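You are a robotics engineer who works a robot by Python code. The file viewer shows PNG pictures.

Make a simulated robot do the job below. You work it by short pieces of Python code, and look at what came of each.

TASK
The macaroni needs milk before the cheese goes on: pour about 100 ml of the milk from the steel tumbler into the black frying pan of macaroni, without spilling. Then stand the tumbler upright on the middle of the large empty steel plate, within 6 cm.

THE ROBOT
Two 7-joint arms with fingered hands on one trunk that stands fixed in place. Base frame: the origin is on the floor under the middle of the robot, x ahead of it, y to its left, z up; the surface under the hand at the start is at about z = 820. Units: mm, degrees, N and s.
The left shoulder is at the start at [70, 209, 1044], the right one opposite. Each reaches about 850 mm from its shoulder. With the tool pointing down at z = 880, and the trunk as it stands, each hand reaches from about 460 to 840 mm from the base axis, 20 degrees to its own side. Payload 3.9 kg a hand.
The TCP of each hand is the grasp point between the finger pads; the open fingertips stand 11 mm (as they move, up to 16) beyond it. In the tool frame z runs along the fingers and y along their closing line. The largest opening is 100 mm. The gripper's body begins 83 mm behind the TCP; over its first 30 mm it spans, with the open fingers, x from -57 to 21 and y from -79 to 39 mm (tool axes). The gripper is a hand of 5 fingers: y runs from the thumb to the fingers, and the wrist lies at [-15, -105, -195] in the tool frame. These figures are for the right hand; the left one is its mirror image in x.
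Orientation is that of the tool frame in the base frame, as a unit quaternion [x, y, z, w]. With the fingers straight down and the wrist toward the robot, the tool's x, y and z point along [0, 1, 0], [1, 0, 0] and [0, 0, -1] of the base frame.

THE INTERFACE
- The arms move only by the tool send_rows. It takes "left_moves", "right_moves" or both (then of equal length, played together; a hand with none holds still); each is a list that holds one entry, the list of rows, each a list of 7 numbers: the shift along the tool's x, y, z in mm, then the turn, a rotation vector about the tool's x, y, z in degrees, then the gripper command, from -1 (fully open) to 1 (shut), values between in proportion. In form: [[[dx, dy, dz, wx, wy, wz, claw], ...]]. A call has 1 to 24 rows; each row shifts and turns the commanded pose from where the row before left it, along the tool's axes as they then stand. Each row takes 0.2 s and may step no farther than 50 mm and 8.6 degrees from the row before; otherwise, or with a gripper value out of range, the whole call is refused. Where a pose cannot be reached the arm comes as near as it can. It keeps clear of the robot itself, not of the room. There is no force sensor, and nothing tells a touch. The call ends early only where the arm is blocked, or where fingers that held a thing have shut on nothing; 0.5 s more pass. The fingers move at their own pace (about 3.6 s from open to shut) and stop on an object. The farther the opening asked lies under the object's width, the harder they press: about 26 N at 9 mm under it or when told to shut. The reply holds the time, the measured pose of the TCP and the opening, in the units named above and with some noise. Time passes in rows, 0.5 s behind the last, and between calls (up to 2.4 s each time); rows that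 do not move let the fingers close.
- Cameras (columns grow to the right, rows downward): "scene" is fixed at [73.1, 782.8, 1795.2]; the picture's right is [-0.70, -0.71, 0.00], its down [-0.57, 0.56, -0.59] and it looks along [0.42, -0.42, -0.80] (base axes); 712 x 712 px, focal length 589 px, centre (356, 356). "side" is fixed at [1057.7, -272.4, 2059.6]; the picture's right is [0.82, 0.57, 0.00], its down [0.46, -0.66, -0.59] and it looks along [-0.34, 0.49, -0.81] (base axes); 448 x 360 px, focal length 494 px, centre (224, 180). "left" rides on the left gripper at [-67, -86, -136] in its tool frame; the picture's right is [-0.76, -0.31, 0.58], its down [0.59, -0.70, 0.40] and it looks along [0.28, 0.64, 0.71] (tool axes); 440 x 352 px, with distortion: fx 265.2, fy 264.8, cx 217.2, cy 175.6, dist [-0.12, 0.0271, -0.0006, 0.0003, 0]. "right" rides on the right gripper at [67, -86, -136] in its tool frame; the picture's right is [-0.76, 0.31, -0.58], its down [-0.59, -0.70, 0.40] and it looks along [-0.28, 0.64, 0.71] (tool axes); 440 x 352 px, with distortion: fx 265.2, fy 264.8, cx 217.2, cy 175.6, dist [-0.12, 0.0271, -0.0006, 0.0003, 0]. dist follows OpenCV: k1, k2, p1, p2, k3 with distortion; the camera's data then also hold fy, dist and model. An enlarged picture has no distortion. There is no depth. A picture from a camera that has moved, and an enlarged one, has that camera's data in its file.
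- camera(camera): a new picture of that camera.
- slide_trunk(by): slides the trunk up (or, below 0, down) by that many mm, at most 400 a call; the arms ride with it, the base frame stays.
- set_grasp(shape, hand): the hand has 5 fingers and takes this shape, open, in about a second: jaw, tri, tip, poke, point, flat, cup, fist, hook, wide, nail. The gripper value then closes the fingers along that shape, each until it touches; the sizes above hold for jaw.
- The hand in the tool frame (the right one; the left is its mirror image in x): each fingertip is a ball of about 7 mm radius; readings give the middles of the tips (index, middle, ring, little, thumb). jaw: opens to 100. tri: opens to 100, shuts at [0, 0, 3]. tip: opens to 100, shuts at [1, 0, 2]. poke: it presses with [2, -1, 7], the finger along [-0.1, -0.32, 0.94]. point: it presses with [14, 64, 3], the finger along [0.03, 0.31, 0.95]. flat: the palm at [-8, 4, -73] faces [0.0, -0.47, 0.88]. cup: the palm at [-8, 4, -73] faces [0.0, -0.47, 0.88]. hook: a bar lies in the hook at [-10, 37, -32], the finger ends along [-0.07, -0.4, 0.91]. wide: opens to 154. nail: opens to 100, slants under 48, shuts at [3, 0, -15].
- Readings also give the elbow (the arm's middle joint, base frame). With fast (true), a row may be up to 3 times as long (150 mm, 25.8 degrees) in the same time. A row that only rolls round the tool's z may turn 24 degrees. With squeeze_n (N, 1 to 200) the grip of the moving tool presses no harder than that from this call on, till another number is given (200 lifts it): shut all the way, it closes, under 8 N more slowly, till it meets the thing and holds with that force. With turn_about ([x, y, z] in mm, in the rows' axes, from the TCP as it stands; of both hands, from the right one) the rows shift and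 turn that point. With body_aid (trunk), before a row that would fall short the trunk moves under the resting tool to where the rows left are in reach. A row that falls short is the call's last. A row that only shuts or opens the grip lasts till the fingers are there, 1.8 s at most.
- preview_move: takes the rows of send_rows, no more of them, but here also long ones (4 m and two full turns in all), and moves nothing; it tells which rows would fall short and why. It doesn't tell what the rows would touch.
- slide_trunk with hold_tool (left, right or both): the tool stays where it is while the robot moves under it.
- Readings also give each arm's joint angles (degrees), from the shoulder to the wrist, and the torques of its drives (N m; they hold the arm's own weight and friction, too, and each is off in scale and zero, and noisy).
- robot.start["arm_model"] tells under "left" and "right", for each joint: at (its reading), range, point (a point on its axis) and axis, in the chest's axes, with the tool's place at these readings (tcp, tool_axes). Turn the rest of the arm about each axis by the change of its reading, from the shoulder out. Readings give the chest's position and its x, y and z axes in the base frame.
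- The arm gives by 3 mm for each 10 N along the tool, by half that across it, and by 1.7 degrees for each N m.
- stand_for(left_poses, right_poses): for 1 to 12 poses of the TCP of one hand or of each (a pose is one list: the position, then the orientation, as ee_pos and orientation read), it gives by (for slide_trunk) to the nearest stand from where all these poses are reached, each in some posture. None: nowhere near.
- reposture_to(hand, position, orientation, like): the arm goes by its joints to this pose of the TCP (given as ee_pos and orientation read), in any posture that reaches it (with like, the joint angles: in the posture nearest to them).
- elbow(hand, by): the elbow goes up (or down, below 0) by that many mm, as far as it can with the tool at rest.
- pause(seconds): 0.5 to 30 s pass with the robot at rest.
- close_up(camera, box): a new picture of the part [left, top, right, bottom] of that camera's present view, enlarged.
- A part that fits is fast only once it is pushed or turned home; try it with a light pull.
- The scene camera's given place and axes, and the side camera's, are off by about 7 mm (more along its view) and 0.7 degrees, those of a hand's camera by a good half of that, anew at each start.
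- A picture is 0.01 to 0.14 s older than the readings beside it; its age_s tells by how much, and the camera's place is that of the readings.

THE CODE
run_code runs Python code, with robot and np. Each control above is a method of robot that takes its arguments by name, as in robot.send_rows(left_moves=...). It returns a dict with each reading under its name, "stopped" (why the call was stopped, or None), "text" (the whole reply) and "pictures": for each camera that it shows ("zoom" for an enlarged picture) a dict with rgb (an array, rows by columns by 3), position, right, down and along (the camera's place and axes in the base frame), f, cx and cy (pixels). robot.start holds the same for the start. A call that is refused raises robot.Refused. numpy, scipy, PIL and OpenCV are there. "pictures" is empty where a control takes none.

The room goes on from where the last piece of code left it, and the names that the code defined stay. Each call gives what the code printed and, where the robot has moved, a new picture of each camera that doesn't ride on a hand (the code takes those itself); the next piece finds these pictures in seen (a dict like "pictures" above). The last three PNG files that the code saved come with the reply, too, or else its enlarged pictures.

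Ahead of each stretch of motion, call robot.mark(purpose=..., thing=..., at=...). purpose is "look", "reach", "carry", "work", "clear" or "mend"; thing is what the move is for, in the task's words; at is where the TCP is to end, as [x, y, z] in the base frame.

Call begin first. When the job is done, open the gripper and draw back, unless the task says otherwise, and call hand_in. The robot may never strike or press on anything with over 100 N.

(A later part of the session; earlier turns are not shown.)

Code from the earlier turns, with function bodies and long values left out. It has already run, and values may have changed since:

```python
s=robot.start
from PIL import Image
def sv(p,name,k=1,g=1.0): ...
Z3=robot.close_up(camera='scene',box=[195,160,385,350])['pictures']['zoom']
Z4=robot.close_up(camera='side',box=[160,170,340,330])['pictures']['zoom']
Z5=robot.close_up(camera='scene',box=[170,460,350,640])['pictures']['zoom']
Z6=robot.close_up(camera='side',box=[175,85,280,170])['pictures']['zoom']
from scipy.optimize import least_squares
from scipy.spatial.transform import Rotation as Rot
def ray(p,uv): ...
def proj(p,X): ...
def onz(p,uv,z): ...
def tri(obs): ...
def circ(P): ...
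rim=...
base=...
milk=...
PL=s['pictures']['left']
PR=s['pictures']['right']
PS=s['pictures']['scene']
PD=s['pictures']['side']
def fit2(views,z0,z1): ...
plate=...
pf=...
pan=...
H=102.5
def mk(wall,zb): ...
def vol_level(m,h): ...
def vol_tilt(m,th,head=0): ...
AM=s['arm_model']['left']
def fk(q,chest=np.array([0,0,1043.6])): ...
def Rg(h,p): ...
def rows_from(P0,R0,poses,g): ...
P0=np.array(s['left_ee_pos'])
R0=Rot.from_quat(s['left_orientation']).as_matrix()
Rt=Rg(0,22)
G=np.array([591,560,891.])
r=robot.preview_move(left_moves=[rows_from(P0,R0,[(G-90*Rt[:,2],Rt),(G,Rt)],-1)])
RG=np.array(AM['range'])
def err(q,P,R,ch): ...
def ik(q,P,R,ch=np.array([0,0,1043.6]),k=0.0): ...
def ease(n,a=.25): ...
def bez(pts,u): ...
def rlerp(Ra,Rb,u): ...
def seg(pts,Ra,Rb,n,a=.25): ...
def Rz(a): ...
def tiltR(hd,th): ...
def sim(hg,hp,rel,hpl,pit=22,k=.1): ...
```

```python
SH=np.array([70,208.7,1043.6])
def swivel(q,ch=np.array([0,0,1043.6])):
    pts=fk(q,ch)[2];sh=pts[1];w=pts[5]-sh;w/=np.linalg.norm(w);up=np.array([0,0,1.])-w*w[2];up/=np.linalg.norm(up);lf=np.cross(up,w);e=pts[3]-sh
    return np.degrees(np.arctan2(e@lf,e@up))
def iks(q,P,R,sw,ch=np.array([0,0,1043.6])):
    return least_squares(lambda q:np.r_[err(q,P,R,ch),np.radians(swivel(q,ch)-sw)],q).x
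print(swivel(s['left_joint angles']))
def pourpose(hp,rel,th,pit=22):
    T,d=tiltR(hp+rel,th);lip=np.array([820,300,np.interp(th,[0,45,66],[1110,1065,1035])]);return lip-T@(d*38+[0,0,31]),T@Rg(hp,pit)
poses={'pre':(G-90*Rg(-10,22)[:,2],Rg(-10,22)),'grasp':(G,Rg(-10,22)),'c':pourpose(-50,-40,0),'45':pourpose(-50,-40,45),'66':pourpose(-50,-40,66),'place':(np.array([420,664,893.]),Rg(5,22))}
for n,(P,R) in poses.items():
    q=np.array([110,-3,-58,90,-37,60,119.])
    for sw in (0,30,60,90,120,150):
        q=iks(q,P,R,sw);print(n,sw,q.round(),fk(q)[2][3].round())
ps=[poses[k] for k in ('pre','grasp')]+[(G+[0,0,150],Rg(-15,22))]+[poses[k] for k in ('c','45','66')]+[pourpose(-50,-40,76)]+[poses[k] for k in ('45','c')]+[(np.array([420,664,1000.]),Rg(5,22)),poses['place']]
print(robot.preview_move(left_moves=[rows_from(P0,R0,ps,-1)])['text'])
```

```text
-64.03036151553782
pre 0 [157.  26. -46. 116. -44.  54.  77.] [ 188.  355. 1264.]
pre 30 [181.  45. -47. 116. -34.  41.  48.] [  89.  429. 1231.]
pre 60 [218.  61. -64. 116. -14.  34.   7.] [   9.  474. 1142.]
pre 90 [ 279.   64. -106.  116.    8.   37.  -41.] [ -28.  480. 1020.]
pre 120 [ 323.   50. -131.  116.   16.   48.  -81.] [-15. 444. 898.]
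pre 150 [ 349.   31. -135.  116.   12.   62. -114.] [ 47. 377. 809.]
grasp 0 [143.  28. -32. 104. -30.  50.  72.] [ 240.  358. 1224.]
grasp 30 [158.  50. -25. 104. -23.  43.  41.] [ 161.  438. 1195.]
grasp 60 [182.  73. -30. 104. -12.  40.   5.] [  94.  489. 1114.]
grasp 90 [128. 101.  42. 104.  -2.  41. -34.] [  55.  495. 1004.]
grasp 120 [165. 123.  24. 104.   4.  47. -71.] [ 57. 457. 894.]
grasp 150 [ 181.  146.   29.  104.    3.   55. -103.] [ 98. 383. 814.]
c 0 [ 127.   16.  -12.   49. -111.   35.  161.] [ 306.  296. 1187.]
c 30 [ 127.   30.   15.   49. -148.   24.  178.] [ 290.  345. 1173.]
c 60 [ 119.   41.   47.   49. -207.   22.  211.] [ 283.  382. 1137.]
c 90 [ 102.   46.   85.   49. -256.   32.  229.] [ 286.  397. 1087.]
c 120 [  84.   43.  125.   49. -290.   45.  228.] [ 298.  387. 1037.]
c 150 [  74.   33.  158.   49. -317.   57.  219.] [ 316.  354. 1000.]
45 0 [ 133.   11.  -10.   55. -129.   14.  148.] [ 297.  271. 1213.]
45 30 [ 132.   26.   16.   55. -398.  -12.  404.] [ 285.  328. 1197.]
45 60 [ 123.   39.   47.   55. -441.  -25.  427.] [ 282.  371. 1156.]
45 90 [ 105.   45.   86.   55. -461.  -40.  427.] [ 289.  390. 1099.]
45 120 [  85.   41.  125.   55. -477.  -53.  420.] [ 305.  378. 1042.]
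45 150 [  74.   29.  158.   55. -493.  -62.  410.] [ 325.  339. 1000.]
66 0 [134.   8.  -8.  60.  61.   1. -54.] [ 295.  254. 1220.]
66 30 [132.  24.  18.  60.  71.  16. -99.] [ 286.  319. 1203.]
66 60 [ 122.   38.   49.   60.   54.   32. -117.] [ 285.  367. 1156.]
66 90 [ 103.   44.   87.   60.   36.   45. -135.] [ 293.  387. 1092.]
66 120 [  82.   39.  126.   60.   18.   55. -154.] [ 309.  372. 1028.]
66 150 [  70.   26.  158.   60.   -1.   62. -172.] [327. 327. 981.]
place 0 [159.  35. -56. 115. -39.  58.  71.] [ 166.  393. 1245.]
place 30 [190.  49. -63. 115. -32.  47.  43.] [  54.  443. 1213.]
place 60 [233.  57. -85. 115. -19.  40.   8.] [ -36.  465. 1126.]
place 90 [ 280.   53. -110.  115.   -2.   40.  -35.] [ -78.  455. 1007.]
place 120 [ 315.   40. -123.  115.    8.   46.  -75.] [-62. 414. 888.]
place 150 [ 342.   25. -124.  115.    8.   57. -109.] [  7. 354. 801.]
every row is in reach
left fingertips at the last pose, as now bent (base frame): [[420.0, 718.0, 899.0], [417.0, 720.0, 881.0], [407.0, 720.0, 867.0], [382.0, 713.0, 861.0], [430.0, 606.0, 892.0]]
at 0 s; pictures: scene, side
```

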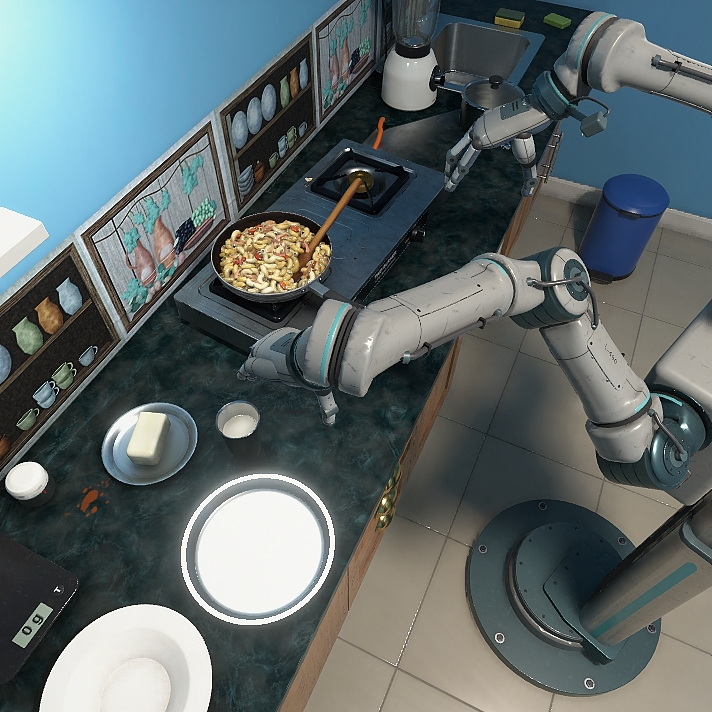

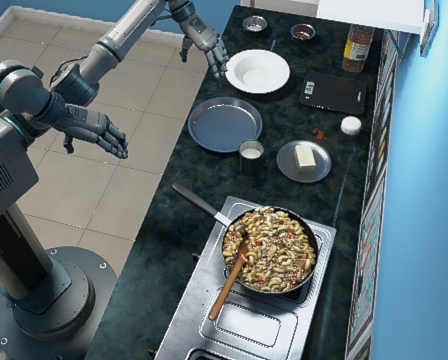

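```python
Rt=Rg(-5,22);G=np.array([591,560,891.]);pre=G-85*Rt[:,2]
CP,CR=P0.copy(),R0.copy()
def go(poses,g,**kw):
    global CP,CR,last
    rows=rows_from(CP,CR,poses,g)
    a=np.array(rows);print('rows',len(rows),'max step',np.linalg.norm(a[:,:3],axis=1).max().round(1),np.linalg.norm(a[:,3:6],axis=1).max().round(1))
    last=robot.send_rows(left_moves=[rows],**kw);CP,CR=poses[-1]
    rep(last);return last
def rep(r):
    Rm=Rot.from_quat(r['left_orientation']).as_matrix()
    print('t',r['t'],'stopped',r['stopped'],'pos',r['left_ee_pos'],'cmd',CP.round(1),'rot err',Rot.from_matrix(Rm@CR.T).as_rotvec(degrees=True).round(2),'gap',r['left_finger_gap'])
    print(' q',r['left_joint angles'],'elbow',r['left_elbow'],'chest',r['chest position']);print(' tips',r['left_fingertips']);print(' tq',r['left_joint torques'])
ps=seg([P0,pre-75*Rt[:,2],pre],R0,Rt,18,.2)
print(robot.preview_move(left_moves=[rows_from(CP,CR,ps,-1)])['text'])
robot.mark(purpose='reach',thing='steel tumbler',at=G.tolist())
go(ps,-1)
L1=robot.camera(camera='left')['pictures']['left'];sv(L1,'a.png',2,.7)
```

```text
every row is in reach
left fingertips at the last pose, as now bent (base frame): [[522.0, 621.0, 929.0], [519.0, 623.0, 911.0], [509.0, 625.0, 897.0], [484.0, 622.0, 891.0], [512.0, 508.0, 922.0]]
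rows 18 max step 26.2 7.0
t 3.9 stopped None pos [515.6, 566.6, 922.0] cmd [512.5 566.9 922.8] rot err [-0.36 -0.19 -0.22] gap 100.0
 q [108.3, -12.7, -66.3, 118.6, -34.7, 73.1, 126.4] elbow [347.1, 172.2, 1122.9] chest [-0.5, -0.3, 1043.2]
 tips [[-6.6, 54.7, -0.5], [11.1, 57.0, 4.4], [27.9, 58.5, 0.0], [42.5, 53.6, -20.6], [0.4, -58.5, 3.1]]
 tq [9.08, -2.41, -7.92, -1.47, 0.86, 0.65, -0.05]
at 4 s; pictures: scene, side, a.png
```

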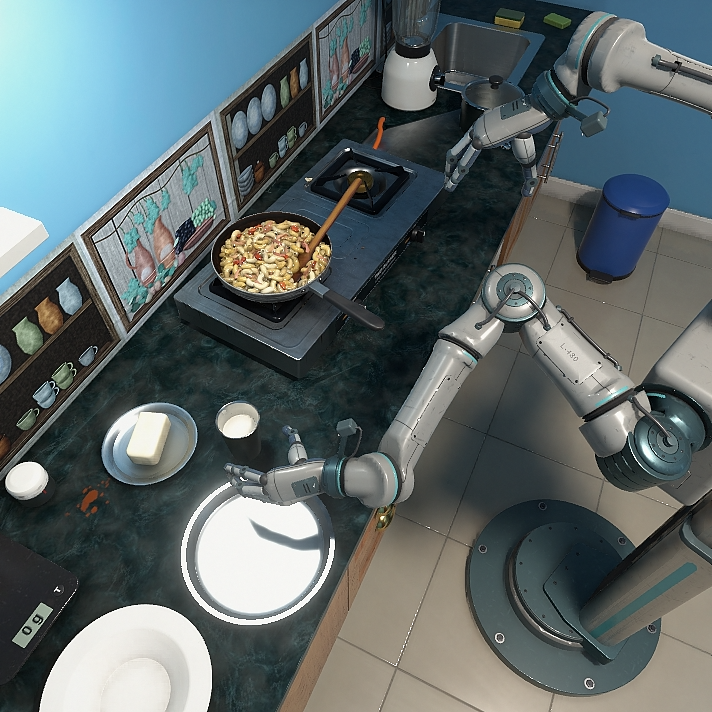

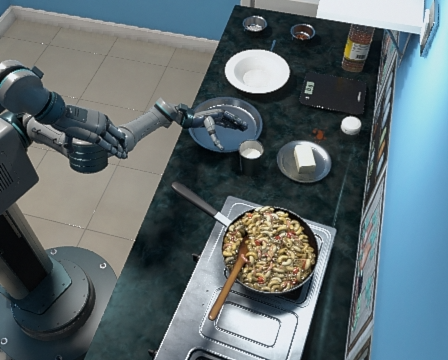

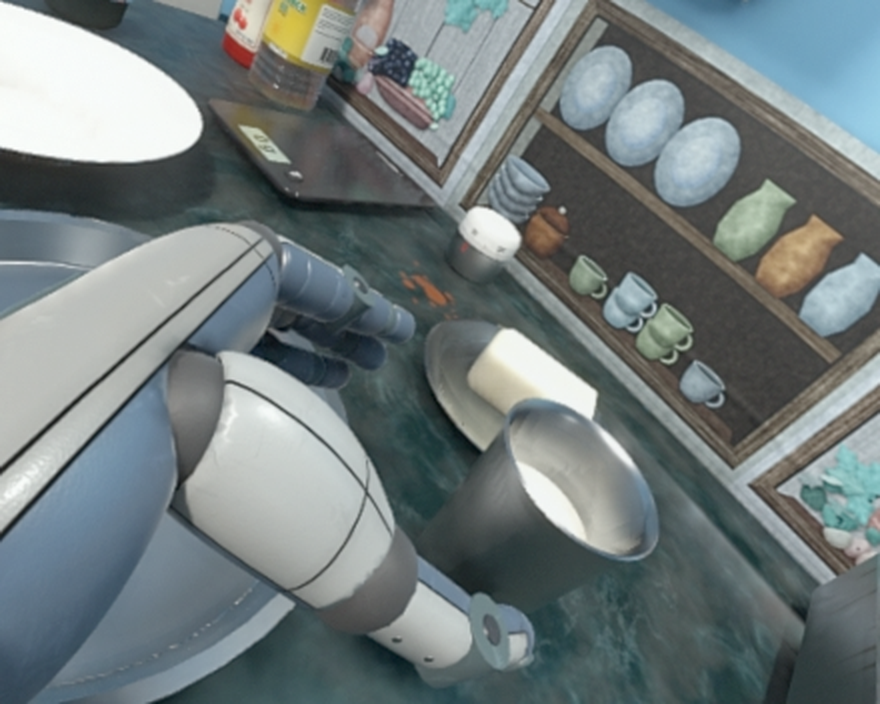

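```python
from PIL import ImageDraw
def ring(c,r,R=np.eye(3),n=48): a=np.linspace(0,2*np.pi,n,endpoint=False);return np.array(c)+(np.c_[np.cos(a),np.sin(a),0*a]*r)@R.T
def ov(p,name,pts,k=1,g=1.0):
    a=(255*(p['rgb']/255.)**g).astype(np.uint8);im=Image.fromarray(a);im=im.resize((int(im.width*k),int(im.height*k)),Image.LANCZOS);d=ImageDraw.Draw(im)
    for X,col in pts:
        for u,v in proj(p,X)*k: d.ellipse([u-1.5,v-1.5,u+1.5,v+1.5],fill=col)
    im.save(name)
def pose(r): return np.array(r['left_ee_pos']),Rot.from_quat(r['left_orientation']).as_matrix()
Pm,Rm=pose(last);tips=Pm+np.array(last['left_fingertips'])@Rm.T
rA=robot.close_up(camera='left',box=[170,145,360,345]);A=rA['pictures']['zoom']
B=robot.close_up(camera='scene',box=[205,390,325,510])['pictures']['zoom']
C=robot.close_up(camera='side',box=[190,100,275,175])['pictures']['zoom']
print([k for k in rA]); print(A['position'],L1['position'],Pm+Rm@[-67,-86,-136])
pts=[(tips,'red'),(ring([589,560,922.5],38),'lime'),(ring([589,560,821],28.2),'yellow')]
ov(A,'a.png',pts,2,.6);ov(B,'b.png',pts,1,.6);ov(C,'c.png',pts,2,.6)
```

```text
['stopped', 'text', '1.62 times; it has an f, cx and cy of its own', 'pictures']
[ 405.4  490.1 1036.2] [ 405.4  490.1 1036.2] [ 406.82299919  490.85539386 1035.18709615]
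at 4 s; pictures: a.png, b.png, c.png
```

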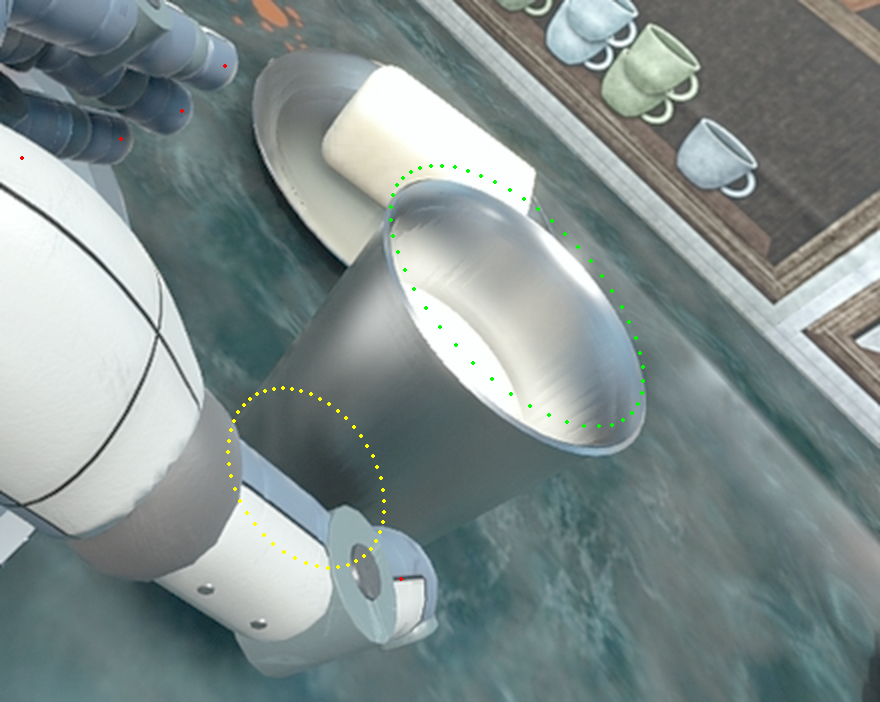

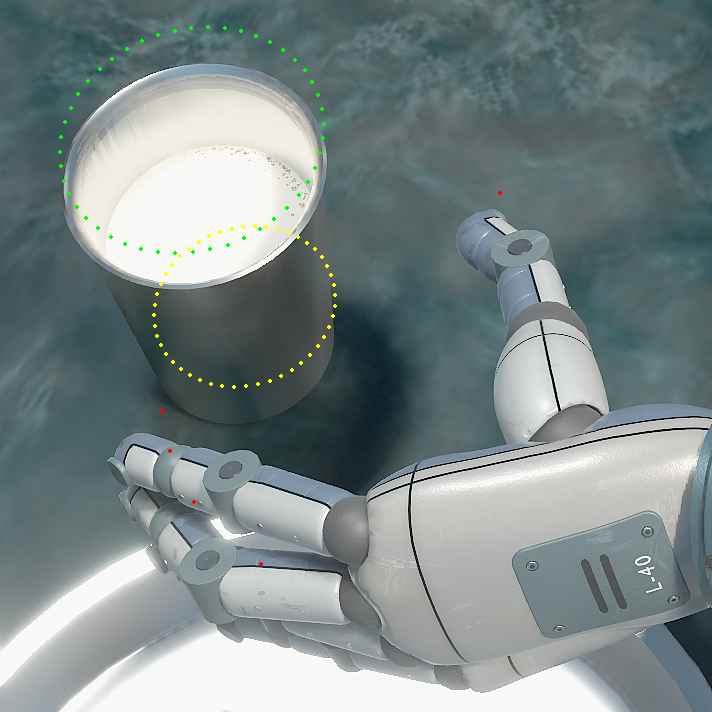

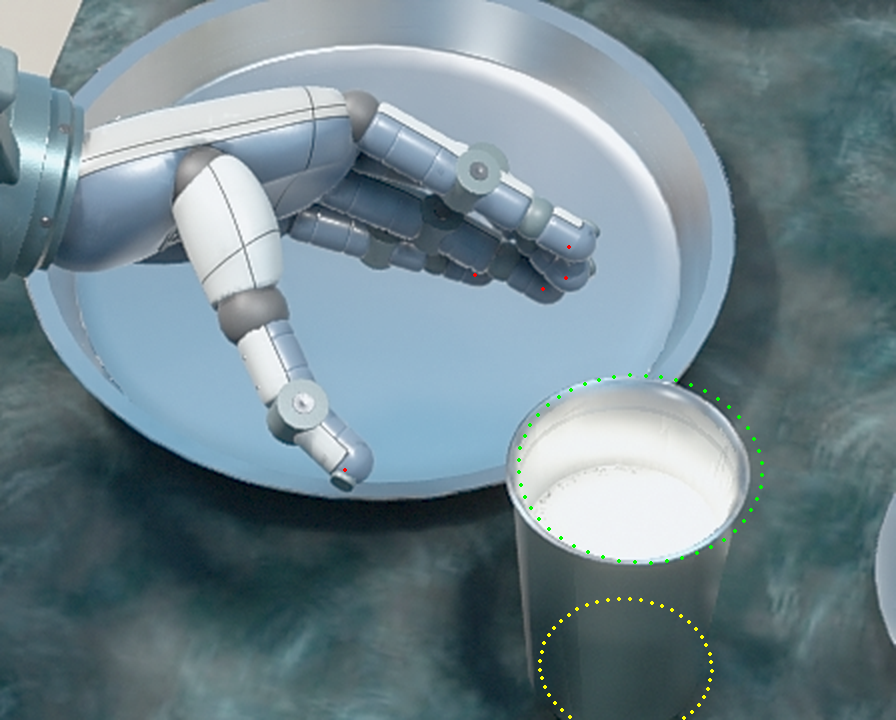

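```python
def Cm(p): return np.c_[p['right'],p['down'],p['along']]
def adj(p,e):
    M=Cm(p);M2=M@Rot.from_rotvec(np.radians(e[3:])).as_matrix();q=dict(p);q['position']=p['position']+M@e[:3];q['right'],q['down'],q['along']=M2.T;return q
Mtc=R0.T@Cm(PL);ttc=np.array([-67,-85.7,-136.2])
def toolfrom(p):
    R=Rot.from_matrix(Cm(p)@Mtc.T).as_matrix();return p['position']-R@ttc,R
Pm2,Rm2=toolfrom(A);print(Pm2,Rot.from_matrix(Rm2@CR.T).as_rotvec(degrees=True))
tips=Pm2+np.array(last['left_fingertips'])@Rm2.T
rimA=np.array([[384,235],[393,198],[430,179],[490,195],[560,245],[615,315],[645,385],[638,435],[600,457],[550,445],[490,405],[430,342],[395,280]])/2
silA=np.array([[365,248],[310,320],[268,376],[555,462],[490,505],[440,538]])/2
cobs=[(k,rim[k][0],rim[k][1],'rim') for k in rim]+[(k,base[k][0],base[k][1],'base') for k in base]+[(k,milk[k][0],milk[k][1],'milk') for k in milk]+[('left',A,rimA,'rim'),('scene',*plate[0],'plate'),('side',*plate[1],'plate'),('scene',*pf[0],'floor'),('scene',*pan[0],'pan'),('side',*pan[1],'pan')]
tobs=[('left',A,np.array([[214,64],[168,108],[108,139],[398,565]])/2,tips[[0,1,2,4]]),('scene',B,np.array([[137,456],[482,235]]),tips[[0,4]]),('side',C,np.array([[581,243],[571,273],[548,285],[354,461]])/2,tips[[0,1,2,4]])]
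names=['scene','side','left','right']
def unpack(x):
    E={n:x[6*i:6*i+6] for i,n in enumerate(names)};y=x[24:]
    O={'rim':(y[0],y[1],y[2],y[3]),'base':(y[0],y[1],y[4],y[5]),'milk':(y[0],y[1],y[6],y[7]),'plate':tuple(y[8:12]),'floor':(y[8],y[9],y[12],y[13]),'pan':tuple(y[14:18])};return E,O
def res(x):
    E,O=unpack(x);r=[]
    for n in names: r+=list(E[n]/(np.array([4,4,7,.45,.45,.45])*(1 if n in('scene','side') else .6)))
    for n,p,uv,o in cobs:
        c=O[o];r+=list((np.linalg.norm(onz(adj(p,E[n]),uv,c[2])[:,:2]-c[:2],axis=1)-c[3])/(1.5 if o in('plate','floor','pan') else 1))
    for n,p,uv,X in tobs:
        q=adj(p,E[n]);r+=list(np.cross(X-q['position'],ray(q,uv)).ravel()/1.0)
    r.append((O['base'][2]-821)/2.5)
    return np.array(r)
x0=np.r_[np.zeros(24),589,560,922,38,821,28,887,31.5,420,664,845,123,822,100,817,285,968,121]
sol=least_squares(res,x0);E,O=unpack(sol.x);print(np.std(sol.fun))
for k,v in {**E,**O}.items(): print(k,np.round(v,2))
```

```text
[514.40965777 565.33767996 922.88576424] [-0.4215718  -0.20406754 -0.2554355 ]
0.5450509688981395
scene [-0.97 -1.7  -0.34  0.65  0.43 -0.09]
side [-0.62 -0.53 -4.09 -0.09 -0.09 -0.44]
left [-0.15  1.71  0.41  0.29  0.82 -0.07]
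right [-2.4   1.45 -5.49 -0.01 -0.31 -0.2 ]
rim [584.68 552.92 924.19  37.99]
base [584.68 552.92 822.28  27.94]
milk [584.68 552.92 888.5   31.52]
plate [420.84 653.15 845.98 123.8 ]
floor [420.84 653.15 820.   100.88]
pan [818.48 274.61 978.97 120.9 ]
at 4 s; pictures: none, as the robot has not moved
```

```python
G=np.array([584.0,553.6,891.0])
robot.mark(purpose='reach',thing='steel tumbler',at=G.tolist())
ps=seg([CP,G-35*Rt[:,2],G],Rt,Rt,7,.35)
gs=[-1,-1,-1,-1,-.95,-.88,-.8]+[-.04]
go(ps+[ps[-1]],gs,squeeze_n=20)
def cal(p,n): return adj(p,E[n])
def zoom_at(cam,X,half):
    p=robot.camera(camera=cam)['pictures'][cam];u,v=proj(cal(p,cam),X)[0];h,w=p['rgb'].shape[:2];hv=half*h/w
    box=[int(max(0,u-half)),int(max(0,v-hv)),int(min(w,u+half)),int(min(h,v+hv))]
    return robot.close_up(camera=cam,box=box)['pictures']['zoom']
TC=np.array([584.7,552.9,924.2])
pts=[(ring(TC,38),'lime'),(ring(TC-[0,0,102],28),'yellow')]
A2=zoom_at('left',TC-[0,0,30],120);B2=zoom_at('scene',TC-[0,0,30],60);C2=zoom_at('side',TC-[0,0,30],40)
ov(cal(A2,'left'),'a.png',pts,2,.6);ov(cal(B2,'scene'),'b.png',pts,1,.6);ov(cal(C2,'side'),'c.png',pts,2,.6)
```

```text
rows 8 max step 16.7 0.0
t 6.9 stopped None pos [584.6, 552.2, 890.7] cmd [584.  553.6 891. ] rot err [-0.16 -0.04 -0.5 ] gap 59.8
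 q [105.2, -13.2, -61.0, 107.1, -24.1, 59.4, 128.1] elbow [351.8, 168.0, 1106.4] chest [-0.6, -0.1, 1043.7]
 tips [[-5.7, 38.1, 3.9], [10.0, 37.0, 4.2], [27.2, 33.0, 1.5], [43.7, 33.2, -13.0], [-0.1, -39.7, 3.0]]
 tq [9.81, -1.69, -8.4, -1.67, 0.78, 0.81, -0.14]
at 7 s; pictures: scene, side, a.png, b.png, c.png
```

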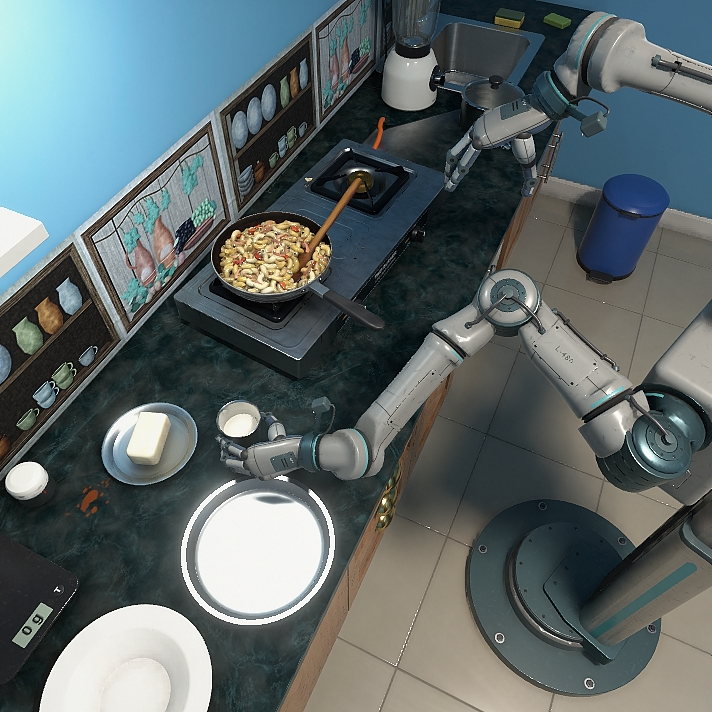

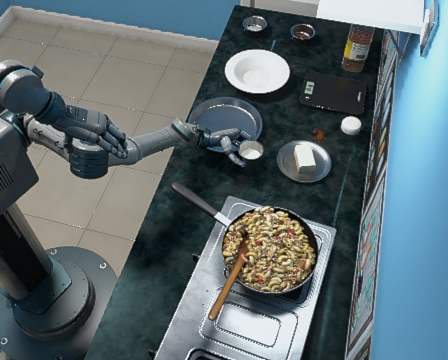

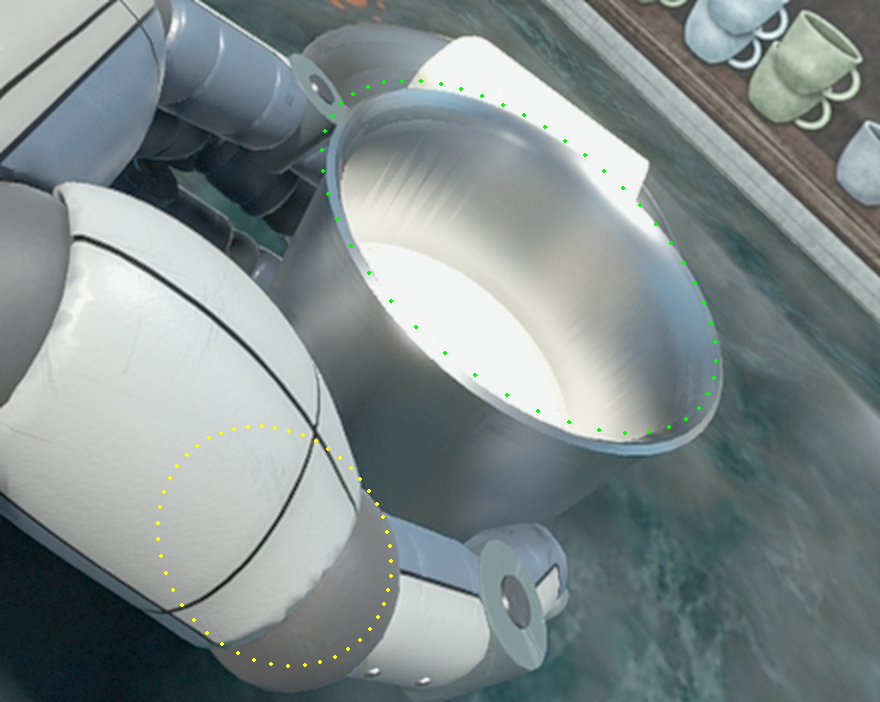

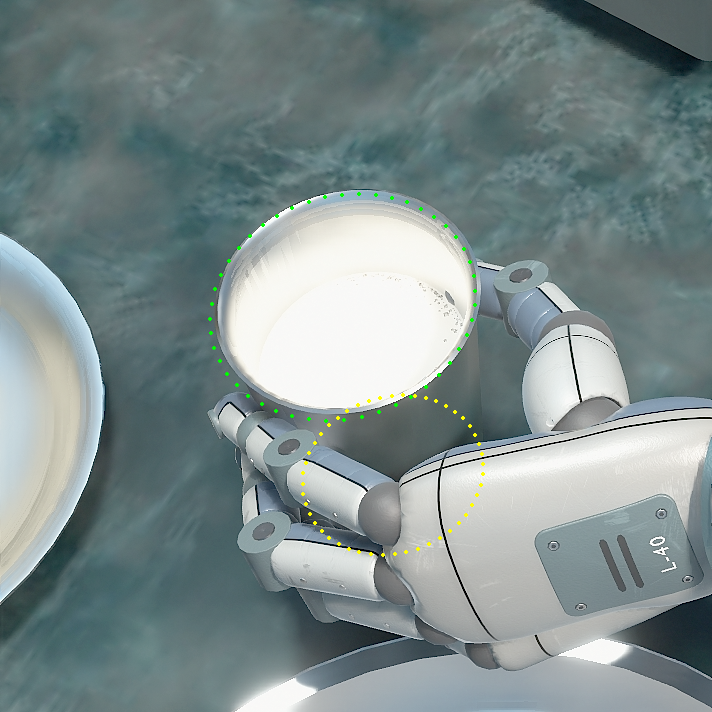

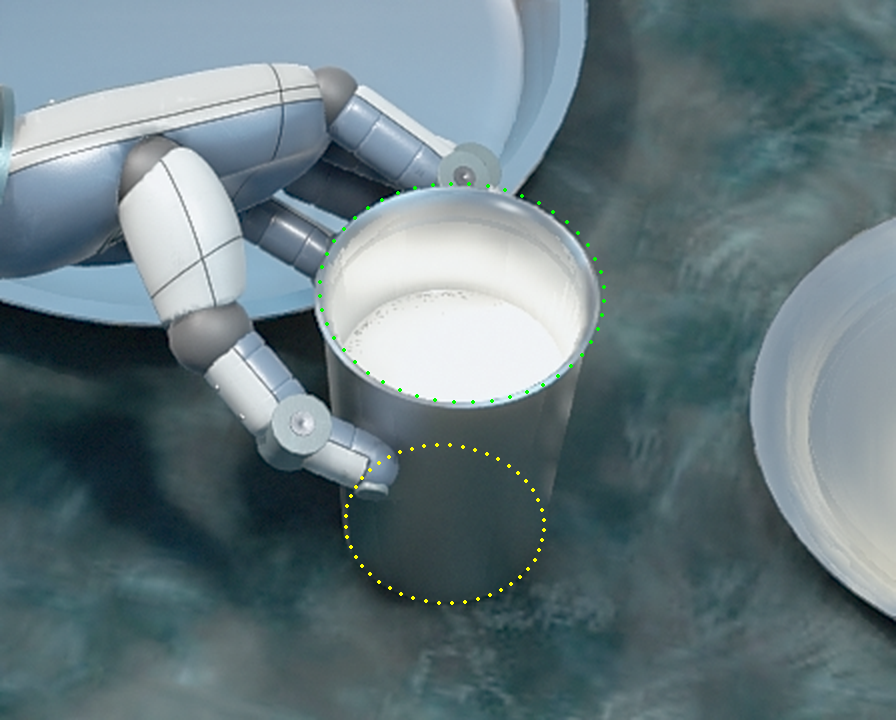

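```python
GR=-0.04
Pg,Rgm=toolfrom(A2);print('grasp pose',Pg)
robot.mark(purpose='carry',thing='steel tumbler of milk',at=[800,335,1085])
ps=seg([CP,CP+[0,0,60],CP+[6,-8,110]],CR,CR,7,.45)
go(ps,GR)
A3=robot.close_up(camera='left',box=[130,90,370,282])['pictures']['zoom']
Pn,Rn=toolfrom(A3);Dm=Rn@Rgm.T
TCn=Pn+Dm@(TC+[.5,-2.5,0]-Pg)
pts=[(ring(TCn,38,Dm),'lime'),(ring(TCn-Dm@[0,0,102],28,Dm),'yellow'),(ring(TCn-Dm@[0,0,35.7],31.5),'red')]
B3=zoom_at('scene',TCn-[0,0,30],60);C3=zoom_at('side',TCn-[0,0,30],38);D3=zoom_at('right',TCn-[0,0,40],50)
ov(cal(A3,'left'),'a.png',pts,2,.6);ov(cal(D3,'right'),'b.png',pts,2,.6);ov(cal(C3,'side'),'c.png',pts,2,.6)
```

```text
grasp pose [585.39687441 552.09557822 889.88739396]
rows 7 max step 25.1 0.0
t 8.8 stopped None pos [591.6, 545.0, 1001.1] cmd [ 590.   545.6 1001. ] rot err [-0.13 -0.04 -0.34] gap 57.4
 q [129.5, -12.4, -57.0, 109.8, -38.2, 47.5, 128.2] elbow [300.4, 170.9, 1214.3] chest [-0.3, 0.0, 1043.7]
 tips [[-5.7, 38.1, 3.9], [10.0, 37.0, 4.2], [28.1, 34.3, 0.4], [43.0, 33.0, -11.5], [0.0, -38.5, 3.9]]
 tq [10.4, -3.9, -7.84, -4.73, 0.85, 1.02, 0.09]
at 9 s; pictures: scene, side, a.png, b.png, c.png
```

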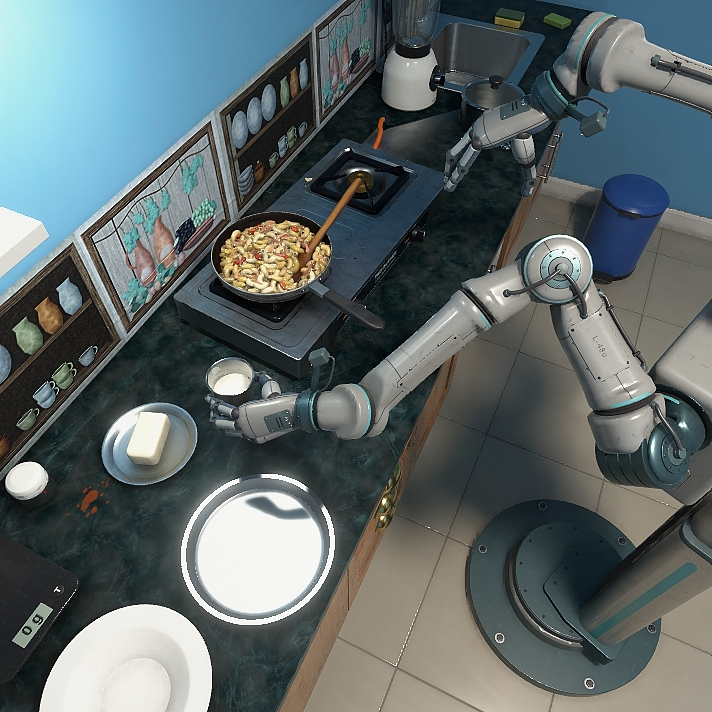

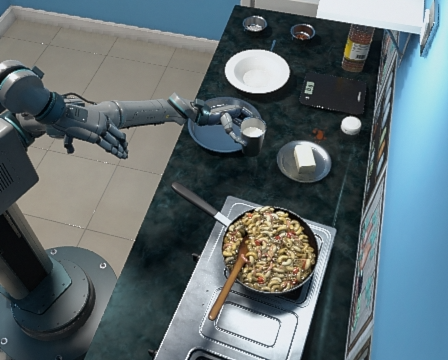

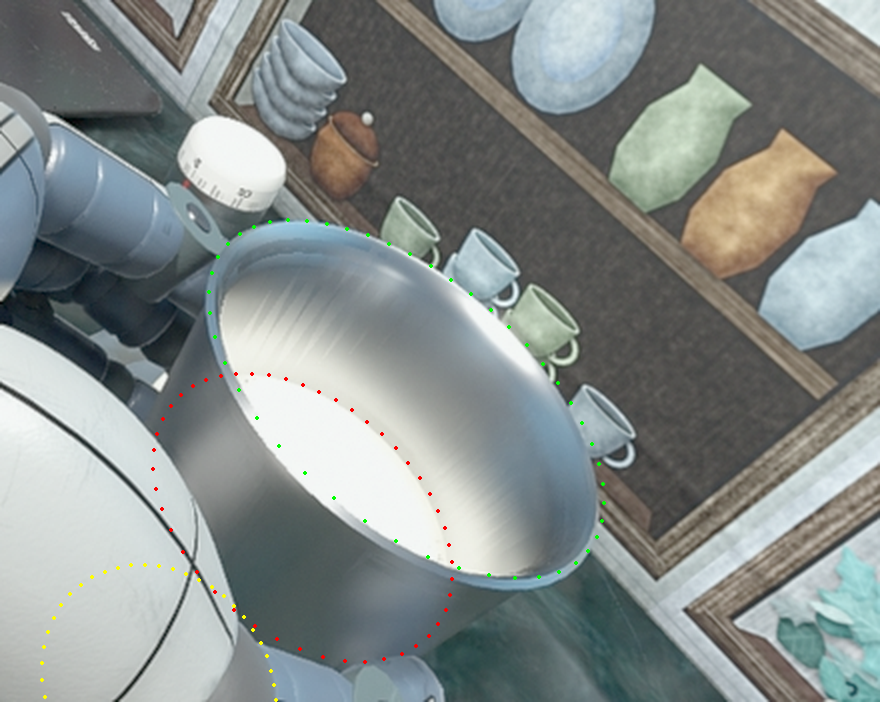

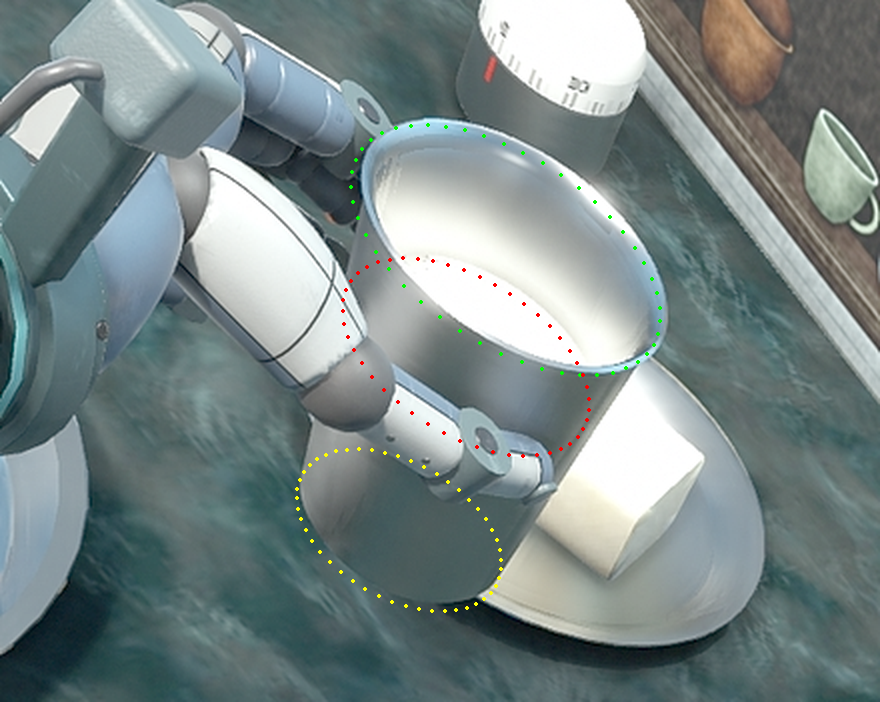

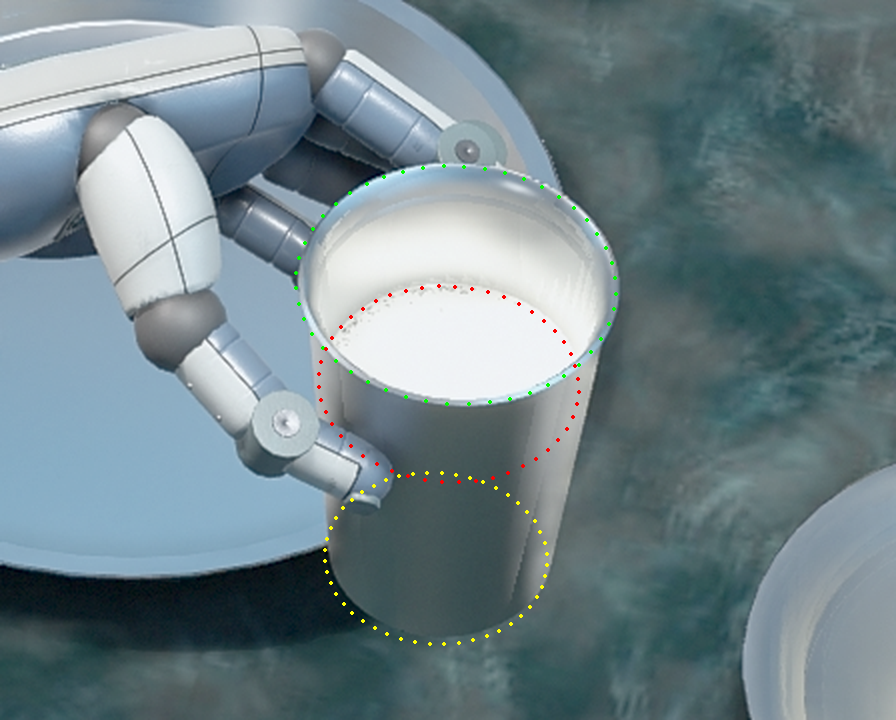

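```python
def onpl(p,uv,c,n):
    d=ray(p,uv);return p['position']+d*(((c-p['position'])@n)/(d@n))[:,None]
def fit_t(obs,c0,D0):
    cams=sorted({o[0] for o in obs})
    def f(x):
        D=D0@Rot.from_rotvec(np.radians([x[3],x[4],0])).as_matrix();n=D[:,2];r=list(x[5:]/1.5)
        for cam,p,uv,kind in obs:
            c=x[:3]+x[5+3*cams.index(cam):8+3*cams.index(cam)];q=cal(p,cam)
            cc,rr=(c,38) if kind=='rim' else (c-102*n,27.95)
            r+=list((np.linalg.norm(onpl(q,uv,cc,n)-cc,axis=1)-rr)/.5)
        return np.array(r)
    so=least_squares(f,np.r_[c0,0,0,np.zeros(3*len(cams))]);x=so.x
    return x[:3],D0@Rot.from_rotvec(np.radians([x[3],x[4],0])).as_matrix(),np.std(so.fun)
h=lambda a:np.array(a)/2
obs=[('left',A3,h([[206,310],[220,252],[300,219],[380,240],[460,286],[545,370],[590,450],[600,520],[575,570],[520,590],[440,576],[350,525],[280,460],[228,385]]),'rim'),
('right',D3,h([[360,185],[380,135],[440,117],[520,139],[600,195],[650,260],[668,320],[645,363],[595,376],[510,356],[440,310],[385,250]]),'rim'),
('right',D3,h([[300,495],[318,538],[360,576],[410,598],[450,603],[485,592]]),'base'),
('side',C3,h([[298,280],[325,215],[380,177],[450,163],[540,182],[598,228],[620,290],[595,352],[535,395],[465,407],[385,390],[322,342]]),'rim'),
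('side',C3,h([[330,568],[360,612],[400,632],[440,638],[500,622],[538,590]]),'base')]
c,D,e=fit_t(obs,TCn,Dm);print(c,TCn,D[:,2],np.degrees(D[:2,2]),e)
c_t=Rn.T@(c-Pn);n_t=Rn.T@D[:,2];print(c_t,n_t)
cS,cD=cal(Z3,'scene'),cal(Z4,'side')
for n,a,b in [('tom1',[374,256],[497,494]),('tom2',[237,362],[573,305]),('tom3',[328,470],[449,208]),('tom6',[180,374],[624,292]),('spoon',[613,74],[275,668]),('mac',[272,487],[487,177]),('mac2',[245,468],[515,180])]:
    print(n,tri([(cS,a),(cD,np.array(b)/2)]))
print('handle end',tri([(cD,np.array([100,68])/2),(cal(PR,'right'),[(1122-880)/2,334/2]),(cal(PS,'scene'),[382,325])]))
```

```text
[ 590.01167295  541.57083782 1034.6684689 ] [ 589.92995948  542.73482738 1033.27331239] [ 0.00951887 -0.02589398  0.99961937] [ 0.54539119 -1.48361584] 0.6574625114424785
[-33.15896376  -3.08613751 -13.20088188] [-0.93142148 -0.03038059 -0.3626721 ]
tom1 (array([844.07807517, 191.6657195 , 970.54984434]), [0.4, 0.4])
tom2 (array([820.38601892, 307.08358105, 981.85520025]), [0.0, 0.0])
tom3 (array([728.63969747, 322.38343929, 978.9099425 ]), [0.2, 0.2])
tom6 (array([838.32164209, 332.35444148, 977.92495551]), [0.4, 0.4])
spoon (array([ 815.70482956,   31.2221855 , 1024.66808964]), [0.5, 0.5])
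mac (array([736.43316673, 351.54658717, 981.87719107]), [0.9, 0.9])
mac2 (array([752.09234576, 355.7912286 , 987.1492111 ]), [0.6, 0.6])
handle end (array([ 513.19298002,  275.98704096, 1002.83982269]), [3.5, 4.4, 1.9])
at 9 s; pictures: none, as the robot has not moved
```

```python
def Rup(hd):
    R=Rg(hd,22);n=R@n_t;ax=np.cross(n,[0,0,1]);return Rot.from_rotvec(ax/np.linalg.norm(ax)*np.arcsin(np.linalg.norm(ax))).as_matrix()@R
LIP=np.array([820,292.])
def ppose(th,hp,rel,low=1008):
    T,d=tiltR(hp+rel,th);R=T@Rup(hp);t=np.radians(th)
    lip=np.r_[LIP,low+102*np.cos(t)-10*np.sin(t)]
    return lip-T@(d*38)-R@c_t,R
def carry(hp,rel,thE=36,n=22):
    Pe,Re=ppose(thE,hp,rel);out=[]
    for u,t in zip(ease(n,.4),np.arange(1,n+1)/n):
        w=np.clip((t-.45)/.55,0,1);th=thE*(w*w*(3-2*w))
        out.append((bez([CP,CP+[25,-35,95],Pe+[-55,75,18],Pe],u),tiltR(hp+rel,th)[0]@rlerp(CR,Rup(hp),u)))
    return out
for hp,rel in [(-25,-45),(-35,-45),(-42,-45),(-35,-52)]:
    q=np.array(last['left_joint angles']);print(hp,rel);mx=0
    ps=carry(hp,rel)+[ppose(t,hp,rel) for t in range(40,71,5)]
    for i,(P,R) in enumerate(ps):
        qn=ik(q,P,R,k=.05);mx=max(mx,np.abs(qn-q).max());q=qn
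        if i%4==0: pts=fk(q)[2];print('  ',i,q.round(),'el',pts[3].round(),'wr',pts[5].round(),'tcp',P.round())
    print(mx,robot.preview_move(left_moves=[rows_from(CP,CR,ps[:22]+[ps[24],ps[-1]],GR)])['text'][:60])
for P,R in carry(-35,-45):
    n=R@n_t;cb=P+R@c_t-102*n;print(P.round(),'tilt',np.degrees(np.arccos(n[2])).round(),'low',(cb[2]-28*np.hypot(*n[:2])).round(),'dist pan',np.linalg.norm(cb[:2]-[818.5,275]).round())
```

```text
-25 -45
   0 [130. -12. -57. 110. -38.  47. 128.] el [ 300.  171. 1215.] wr [ 395.  457. 1061.] tcp [ 590.  545. 1002.]
   4 [136. -12. -55. 108. -43.  43. 130.] el [ 282.  172. 1237.] wr [ 405.  451. 1090.] tcp [ 603.  531. 1030.]
   8 [142. -12. -48. 101. -50.  34. 137.] el [ 263.  171. 1257.] wr [ 447.  425. 1131.] tcp [ 651.  488. 1071.]
   12 [141. -12. -41.  89. -53.  23. 141.] el [ 269.  169. 1251.] wr [ 514.  379. 1150.] tcp [ 721.  428. 1087.]
   16 [138.  -9. -31.  75. -63.   5. 141.] el [ 282.  178. 1239.] wr [ 578.  320. 1159.] tcp [ 781.  369. 1084.]
   20 [137.  -3. -18.  67. -67. -11. 132.] el [ 286.  203. 1237.] wr [ 605.  285. 1162.] tcp [ 803.  343. 1079.]
   24 [136.  -6. -18.  66. -70. -17. 126.] el [ 292.  189. 1229.] wr [ 613.  264. 1157.] tcp [ 804.  342. 1073.]
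   28 [131. -11. -20.  64. -74. -25. 120.] el [ 302.  166. 1211.] wr [ 625.  233. 1134.] tcp [ 805.  337. 1058.]
5.650255544750154 every row is in reach
left fingertips at the last pose, as n
-35 -45
   0 [130. -12. -57. 110. -38.  47. 128.] el [ 300.  171. 1215.] wr [ 395.  457. 1061.] tcp [ 590.  545. 1002.]
   4 [136. -11. -55. 108. -45.  45. 129.] el [ 282.  176. 1238.] wr [ 403.  455. 1090.] tcp [ 603.  531. 1030.]
   8 [142.  -9. -49. 100. -55.  39. 136.] el [ 264.  184. 1257.] wr [ 446.  439. 1131.] tcp [ 654.  488. 1071.]
   12 [139.  -8. -43.  86. -61.  31. 141.] el [ 275.  188. 1247.] wr [ 516.  404. 1149.] tcp [ 728.  429. 1087.]
   16 [133.  -9. -38.  71. -71.  21. 143.] el [ 296.  184. 1223.] wr [ 581.  354. 1157.] tcp [ 790.  371. 1084.]
   20 [130.  -9. -37.  64. -87.  16. 150.] el [ 305.  179. 1210.] wr [ 607.  322. 1162.] tcp [ 812.  345. 1079.]
   24 [129. -12. -38.  65. -86.   9. 142.] el [ 306.  164. 1206.] wr [ 611.  301. 1157.] tcp [ 812.  344. 1073.]
   28 [121. -22. -50.  66. -68.   6. 122.] el [ 315.  120. 1170.] wr [ 617.  267. 1134.] tcp [ 813.  339. 1058.]
6.534069043155455 every row is in reach
left fingertips at the last pose, as n
-42 -45
   0 [130. -12. -57. 110. -38.  47. 128.] el [ 300.  172. 1215.] wr [ 395.  457. 1061.] tcp [ 590.  545. 1002.]
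   4 [136. -11. -55. 108. -46.  46. 129.] el [ 282.  179. 1239.] wr [ 403.  458. 1090.] tcp [ 603.  531. 1030.]
   8 [141.  -8. -49.  98. -58.  42. 136.] el [ 265.  192. 1257.] wr [ 446.  449. 1131.] tcp [ 656.  489. 1071.]
   12 [138.  -6. -44.  83. -66.  37. 140.] el [ 280.  200. 1243.] wr [ 519.  421. 1148.] tcp [ 732.  429. 1087.]
   16 [130.  -6. -42.  67. -74.  31. 141.] el [ 306.  197. 1212.] wr [ 586.  377. 1156.] tcp [ 796.  371. 1084.]
   20 [126.  -8. -43.  60. -82.  27. 142.] el [ 316.  190. 1196.] wr [ 612.  348. 1162.] tcp [ 818.  345. 1079.]
   24 [126. -11. -43.  61. -77.  21. 128.] el [ 315.  173. 1194.] wr [ 614.  326. 1157.] tcp [ 819.  345. 1073.]
   28 [120. -20. -53.  65. -55.  17. 103.] el [ 320.  132. 1168.] wr [ 616.  292. 1134.] tcp [ 819.  339. 1058.]
6.867281204708021 every row is in reach
left fingertips at the last pose, as n
-35 -52
   0 [130. -12. -57. 110. -38.  47. 128.] el [ 300.  171. 1215.] wr [ 395.  457. 1061.] tcp [ 590.  545. 1002.]
   4 [136. -11. -55. 108. -45.  45. 129.] el [ 282.  176. 1238.] wr [ 404.  455. 1090.] tcp [ 603.  531. 1030.]
   8 [141.  -9. -49.  99. -55.  38. 137.] el [ 265.  185. 1257.] wr [ 448.  439. 1131.] tcp [ 656.  489. 1071.]
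   12 [138.  -8. -43.  85. -59.  32. 140.] el [ 278.  188. 1244.] wr [ 519.  405. 1146.] tcp [ 732.  430. 1087.]
   16 [130. -10. -41.  71. -61.  24. 135.] el [ 303.  179. 1213.] wr [ 584.  356. 1148.] tcp [ 796.  372. 1084.]
   20 [127. -11. -41.  65. -63.  19. 130.] el [ 312.  172. 1199.] wr [ 608.  327. 1147.] tcp [ 818.  346. 1079.]
   24 [122. -18. -51.  66. -50.  19. 115.] el [ 318.  141. 1177.] wr [ 609.  309. 1137.] tcp [ 819.  345. 1073.]
   28 [110. -27. -69.  69. -31.  20.  97.] el [ 326.  100. 1124.] wr [ 611.  283. 1110.] tcp [ 819.  339. 1058.]
5.278772744529377 every row is in reach
left fingertips at the last pose, as n
[ 590.  545. 1002.] tilt 2.0 low 935.0 dist pan 355.0
[ 591.  544. 1005.] tilt 2.0 low 938.0 dist pan 353.0
[ 593.  541. 1011.] tilt 2.0 low 944.0 dist pan 350.0
[ 597.  537. 1020.] tilt 2.0 low 953.0 dist pan 344.0
[ 603.  531. 1030.] tilt 2.0 low 963.0 dist pan 335.0
[ 612.  523. 1042.] tilt 2.0 low 975.0 dist pan 324.0
[ 623.  513. 1053.] tilt 1.0 low 986.0 dist pan 308.0
[ 638.  502. 1063.] tilt 1.0 low 996.0 dist pan 290.0
[ 654.  488. 1071.] tilt 1.0 low 1004.0 dist pan 270.0
[ 672.  475. 1077.] tilt 1.0 low 1011.0 dist pan 248.0
[ 690.  460. 1082.] tilt 2.0 low 1015.0 dist pan 226.0
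[ 709.  445. 1086.] tilt 4.0 low 1017.0 dist pan 205.0
[ 728.  429. 1087.] tilt 7.0 low 1018.0 dist pan 185.0
[ 746.  413. 1088.] tilt 10.0 low 1017.0 dist pan 166.0
[ 763.  398. 1087.] tilt 14.0 low 1016.0 dist pan 150.0
[ 778.  383. 1086.] tilt 19.0 low 1014.0 dist pan 136.0
[ 790.  371. 1084.] tilt 23.0 low 1012.0 dist pan 125.0
[ 799.  361. 1082.] tilt 27.0 low 1010.0 dist pan 117.0
[ 806.  353. 1081.] tilt 31.0 low 1009.0 dist pan 111.0
[ 810.  348. 1080.] tilt 33.0 low 1008.0 dist pan 108.0
[ 812.  345. 1079.] tilt 35.0 low 1008.0 dist pan 107.0
[ 812.  344. 1079.] tilt 36.0 low 1008.0 dist pan 107.0
at 9 s; pictures: scene, side
```

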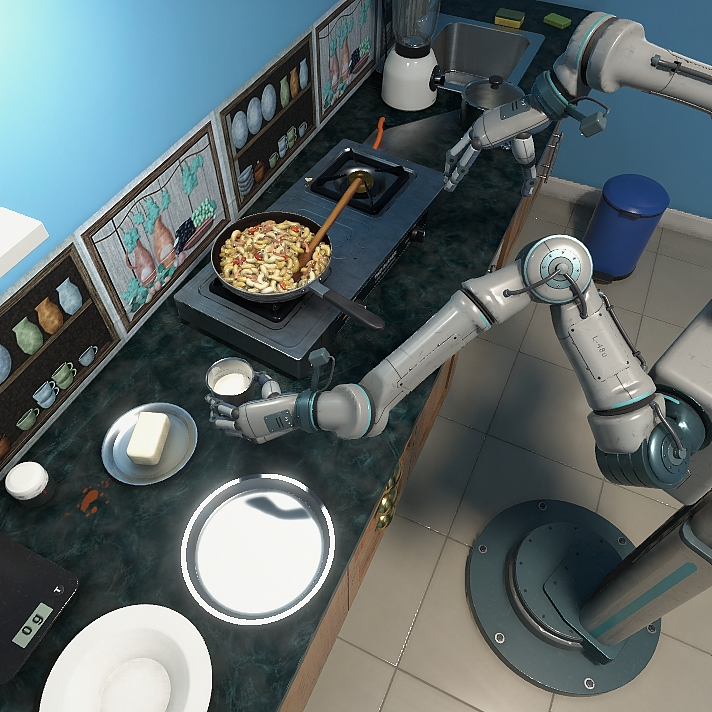

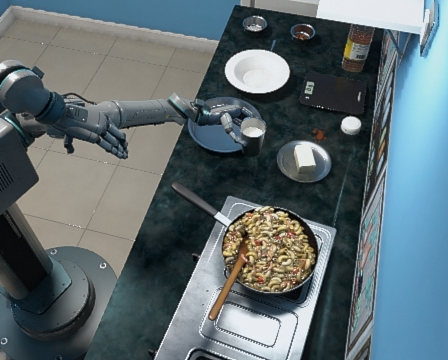

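```python
HP,REL=-25,-45;LIP=np.array([818,290.])
ps=carry(HP,REL,36,20)
robot.mark(purpose='carry',thing='steel tumbler of milk to the frying pan',at=ps[-1][0].tolist())
go(ps,GR)
def look(g=.7,milkV=None):
    global A4,B4,C4,D4,Pn,Rn,cN,DN
    A4=robot.close_up(camera='left',box=[150,120,390,312])['pictures']['zoom']
    Pn,Rn=toolfrom(A4);cN=Pn+Rn@c_t;n=Rn@n_t
    ax=np.cross([0,0,1],n);DN=Rot.from_rotvec(ax/np.linalg.norm(ax)*np.arccos(n[2])).as_matrix()
    print('tilt by hand',np.degrees(np.arccos(n[2])),'rim centre',cN)
    pts=[(ring(cN,38,DN),'lime'),(ring(cN-102*n,28,DN),'yellow')]
    B4=zoom_at('scene',cN-30*n-[0,0,20],75);C4=zoom_at('side',cN-20*n-[0,0,20],45);D4=zoom_at('right',cN-40*n,60)
    ov(cal(A4,'left'),'a.png',pts,2,g);ov(cal(B4,'scene'),'b.png',pts,1,g);ov(cal(C4,'side'),'c.png',pts,2,g)
look()
```

```text
rows 20 max step 26.3 4.9
t 13.1 stopped None pos [802.4, 339.9, 1078.5] cmd [ 801.5  340.1 1078.8] rot err [-0.21 -0.09 -0.09] gap 58.0
 q [137.6, -3.4, -17.4, 67.9, -69.2, -11.0, 133.2] elbow [283.3, 201.0, 1238.7] chest [-0.4, -0.8, 1044.0]
 tips [[-6.0, 38.6, 3.6], [10.0, 37.0, 4.2], [27.6, 35.3, 0.9], [43.0, 33.0, -11.5], [0.0, -38.5, 3.9]]
 tq [12.91, -1.99, -3.14, -8.05, -0.2, 0.08, 0.06]
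tilt by hand 35.63592641086631 rim centre [ 808.1365215   316.58163804 1106.23060317]
at 14 s; pictures: scene, side, a.png, b.png, c.png
```

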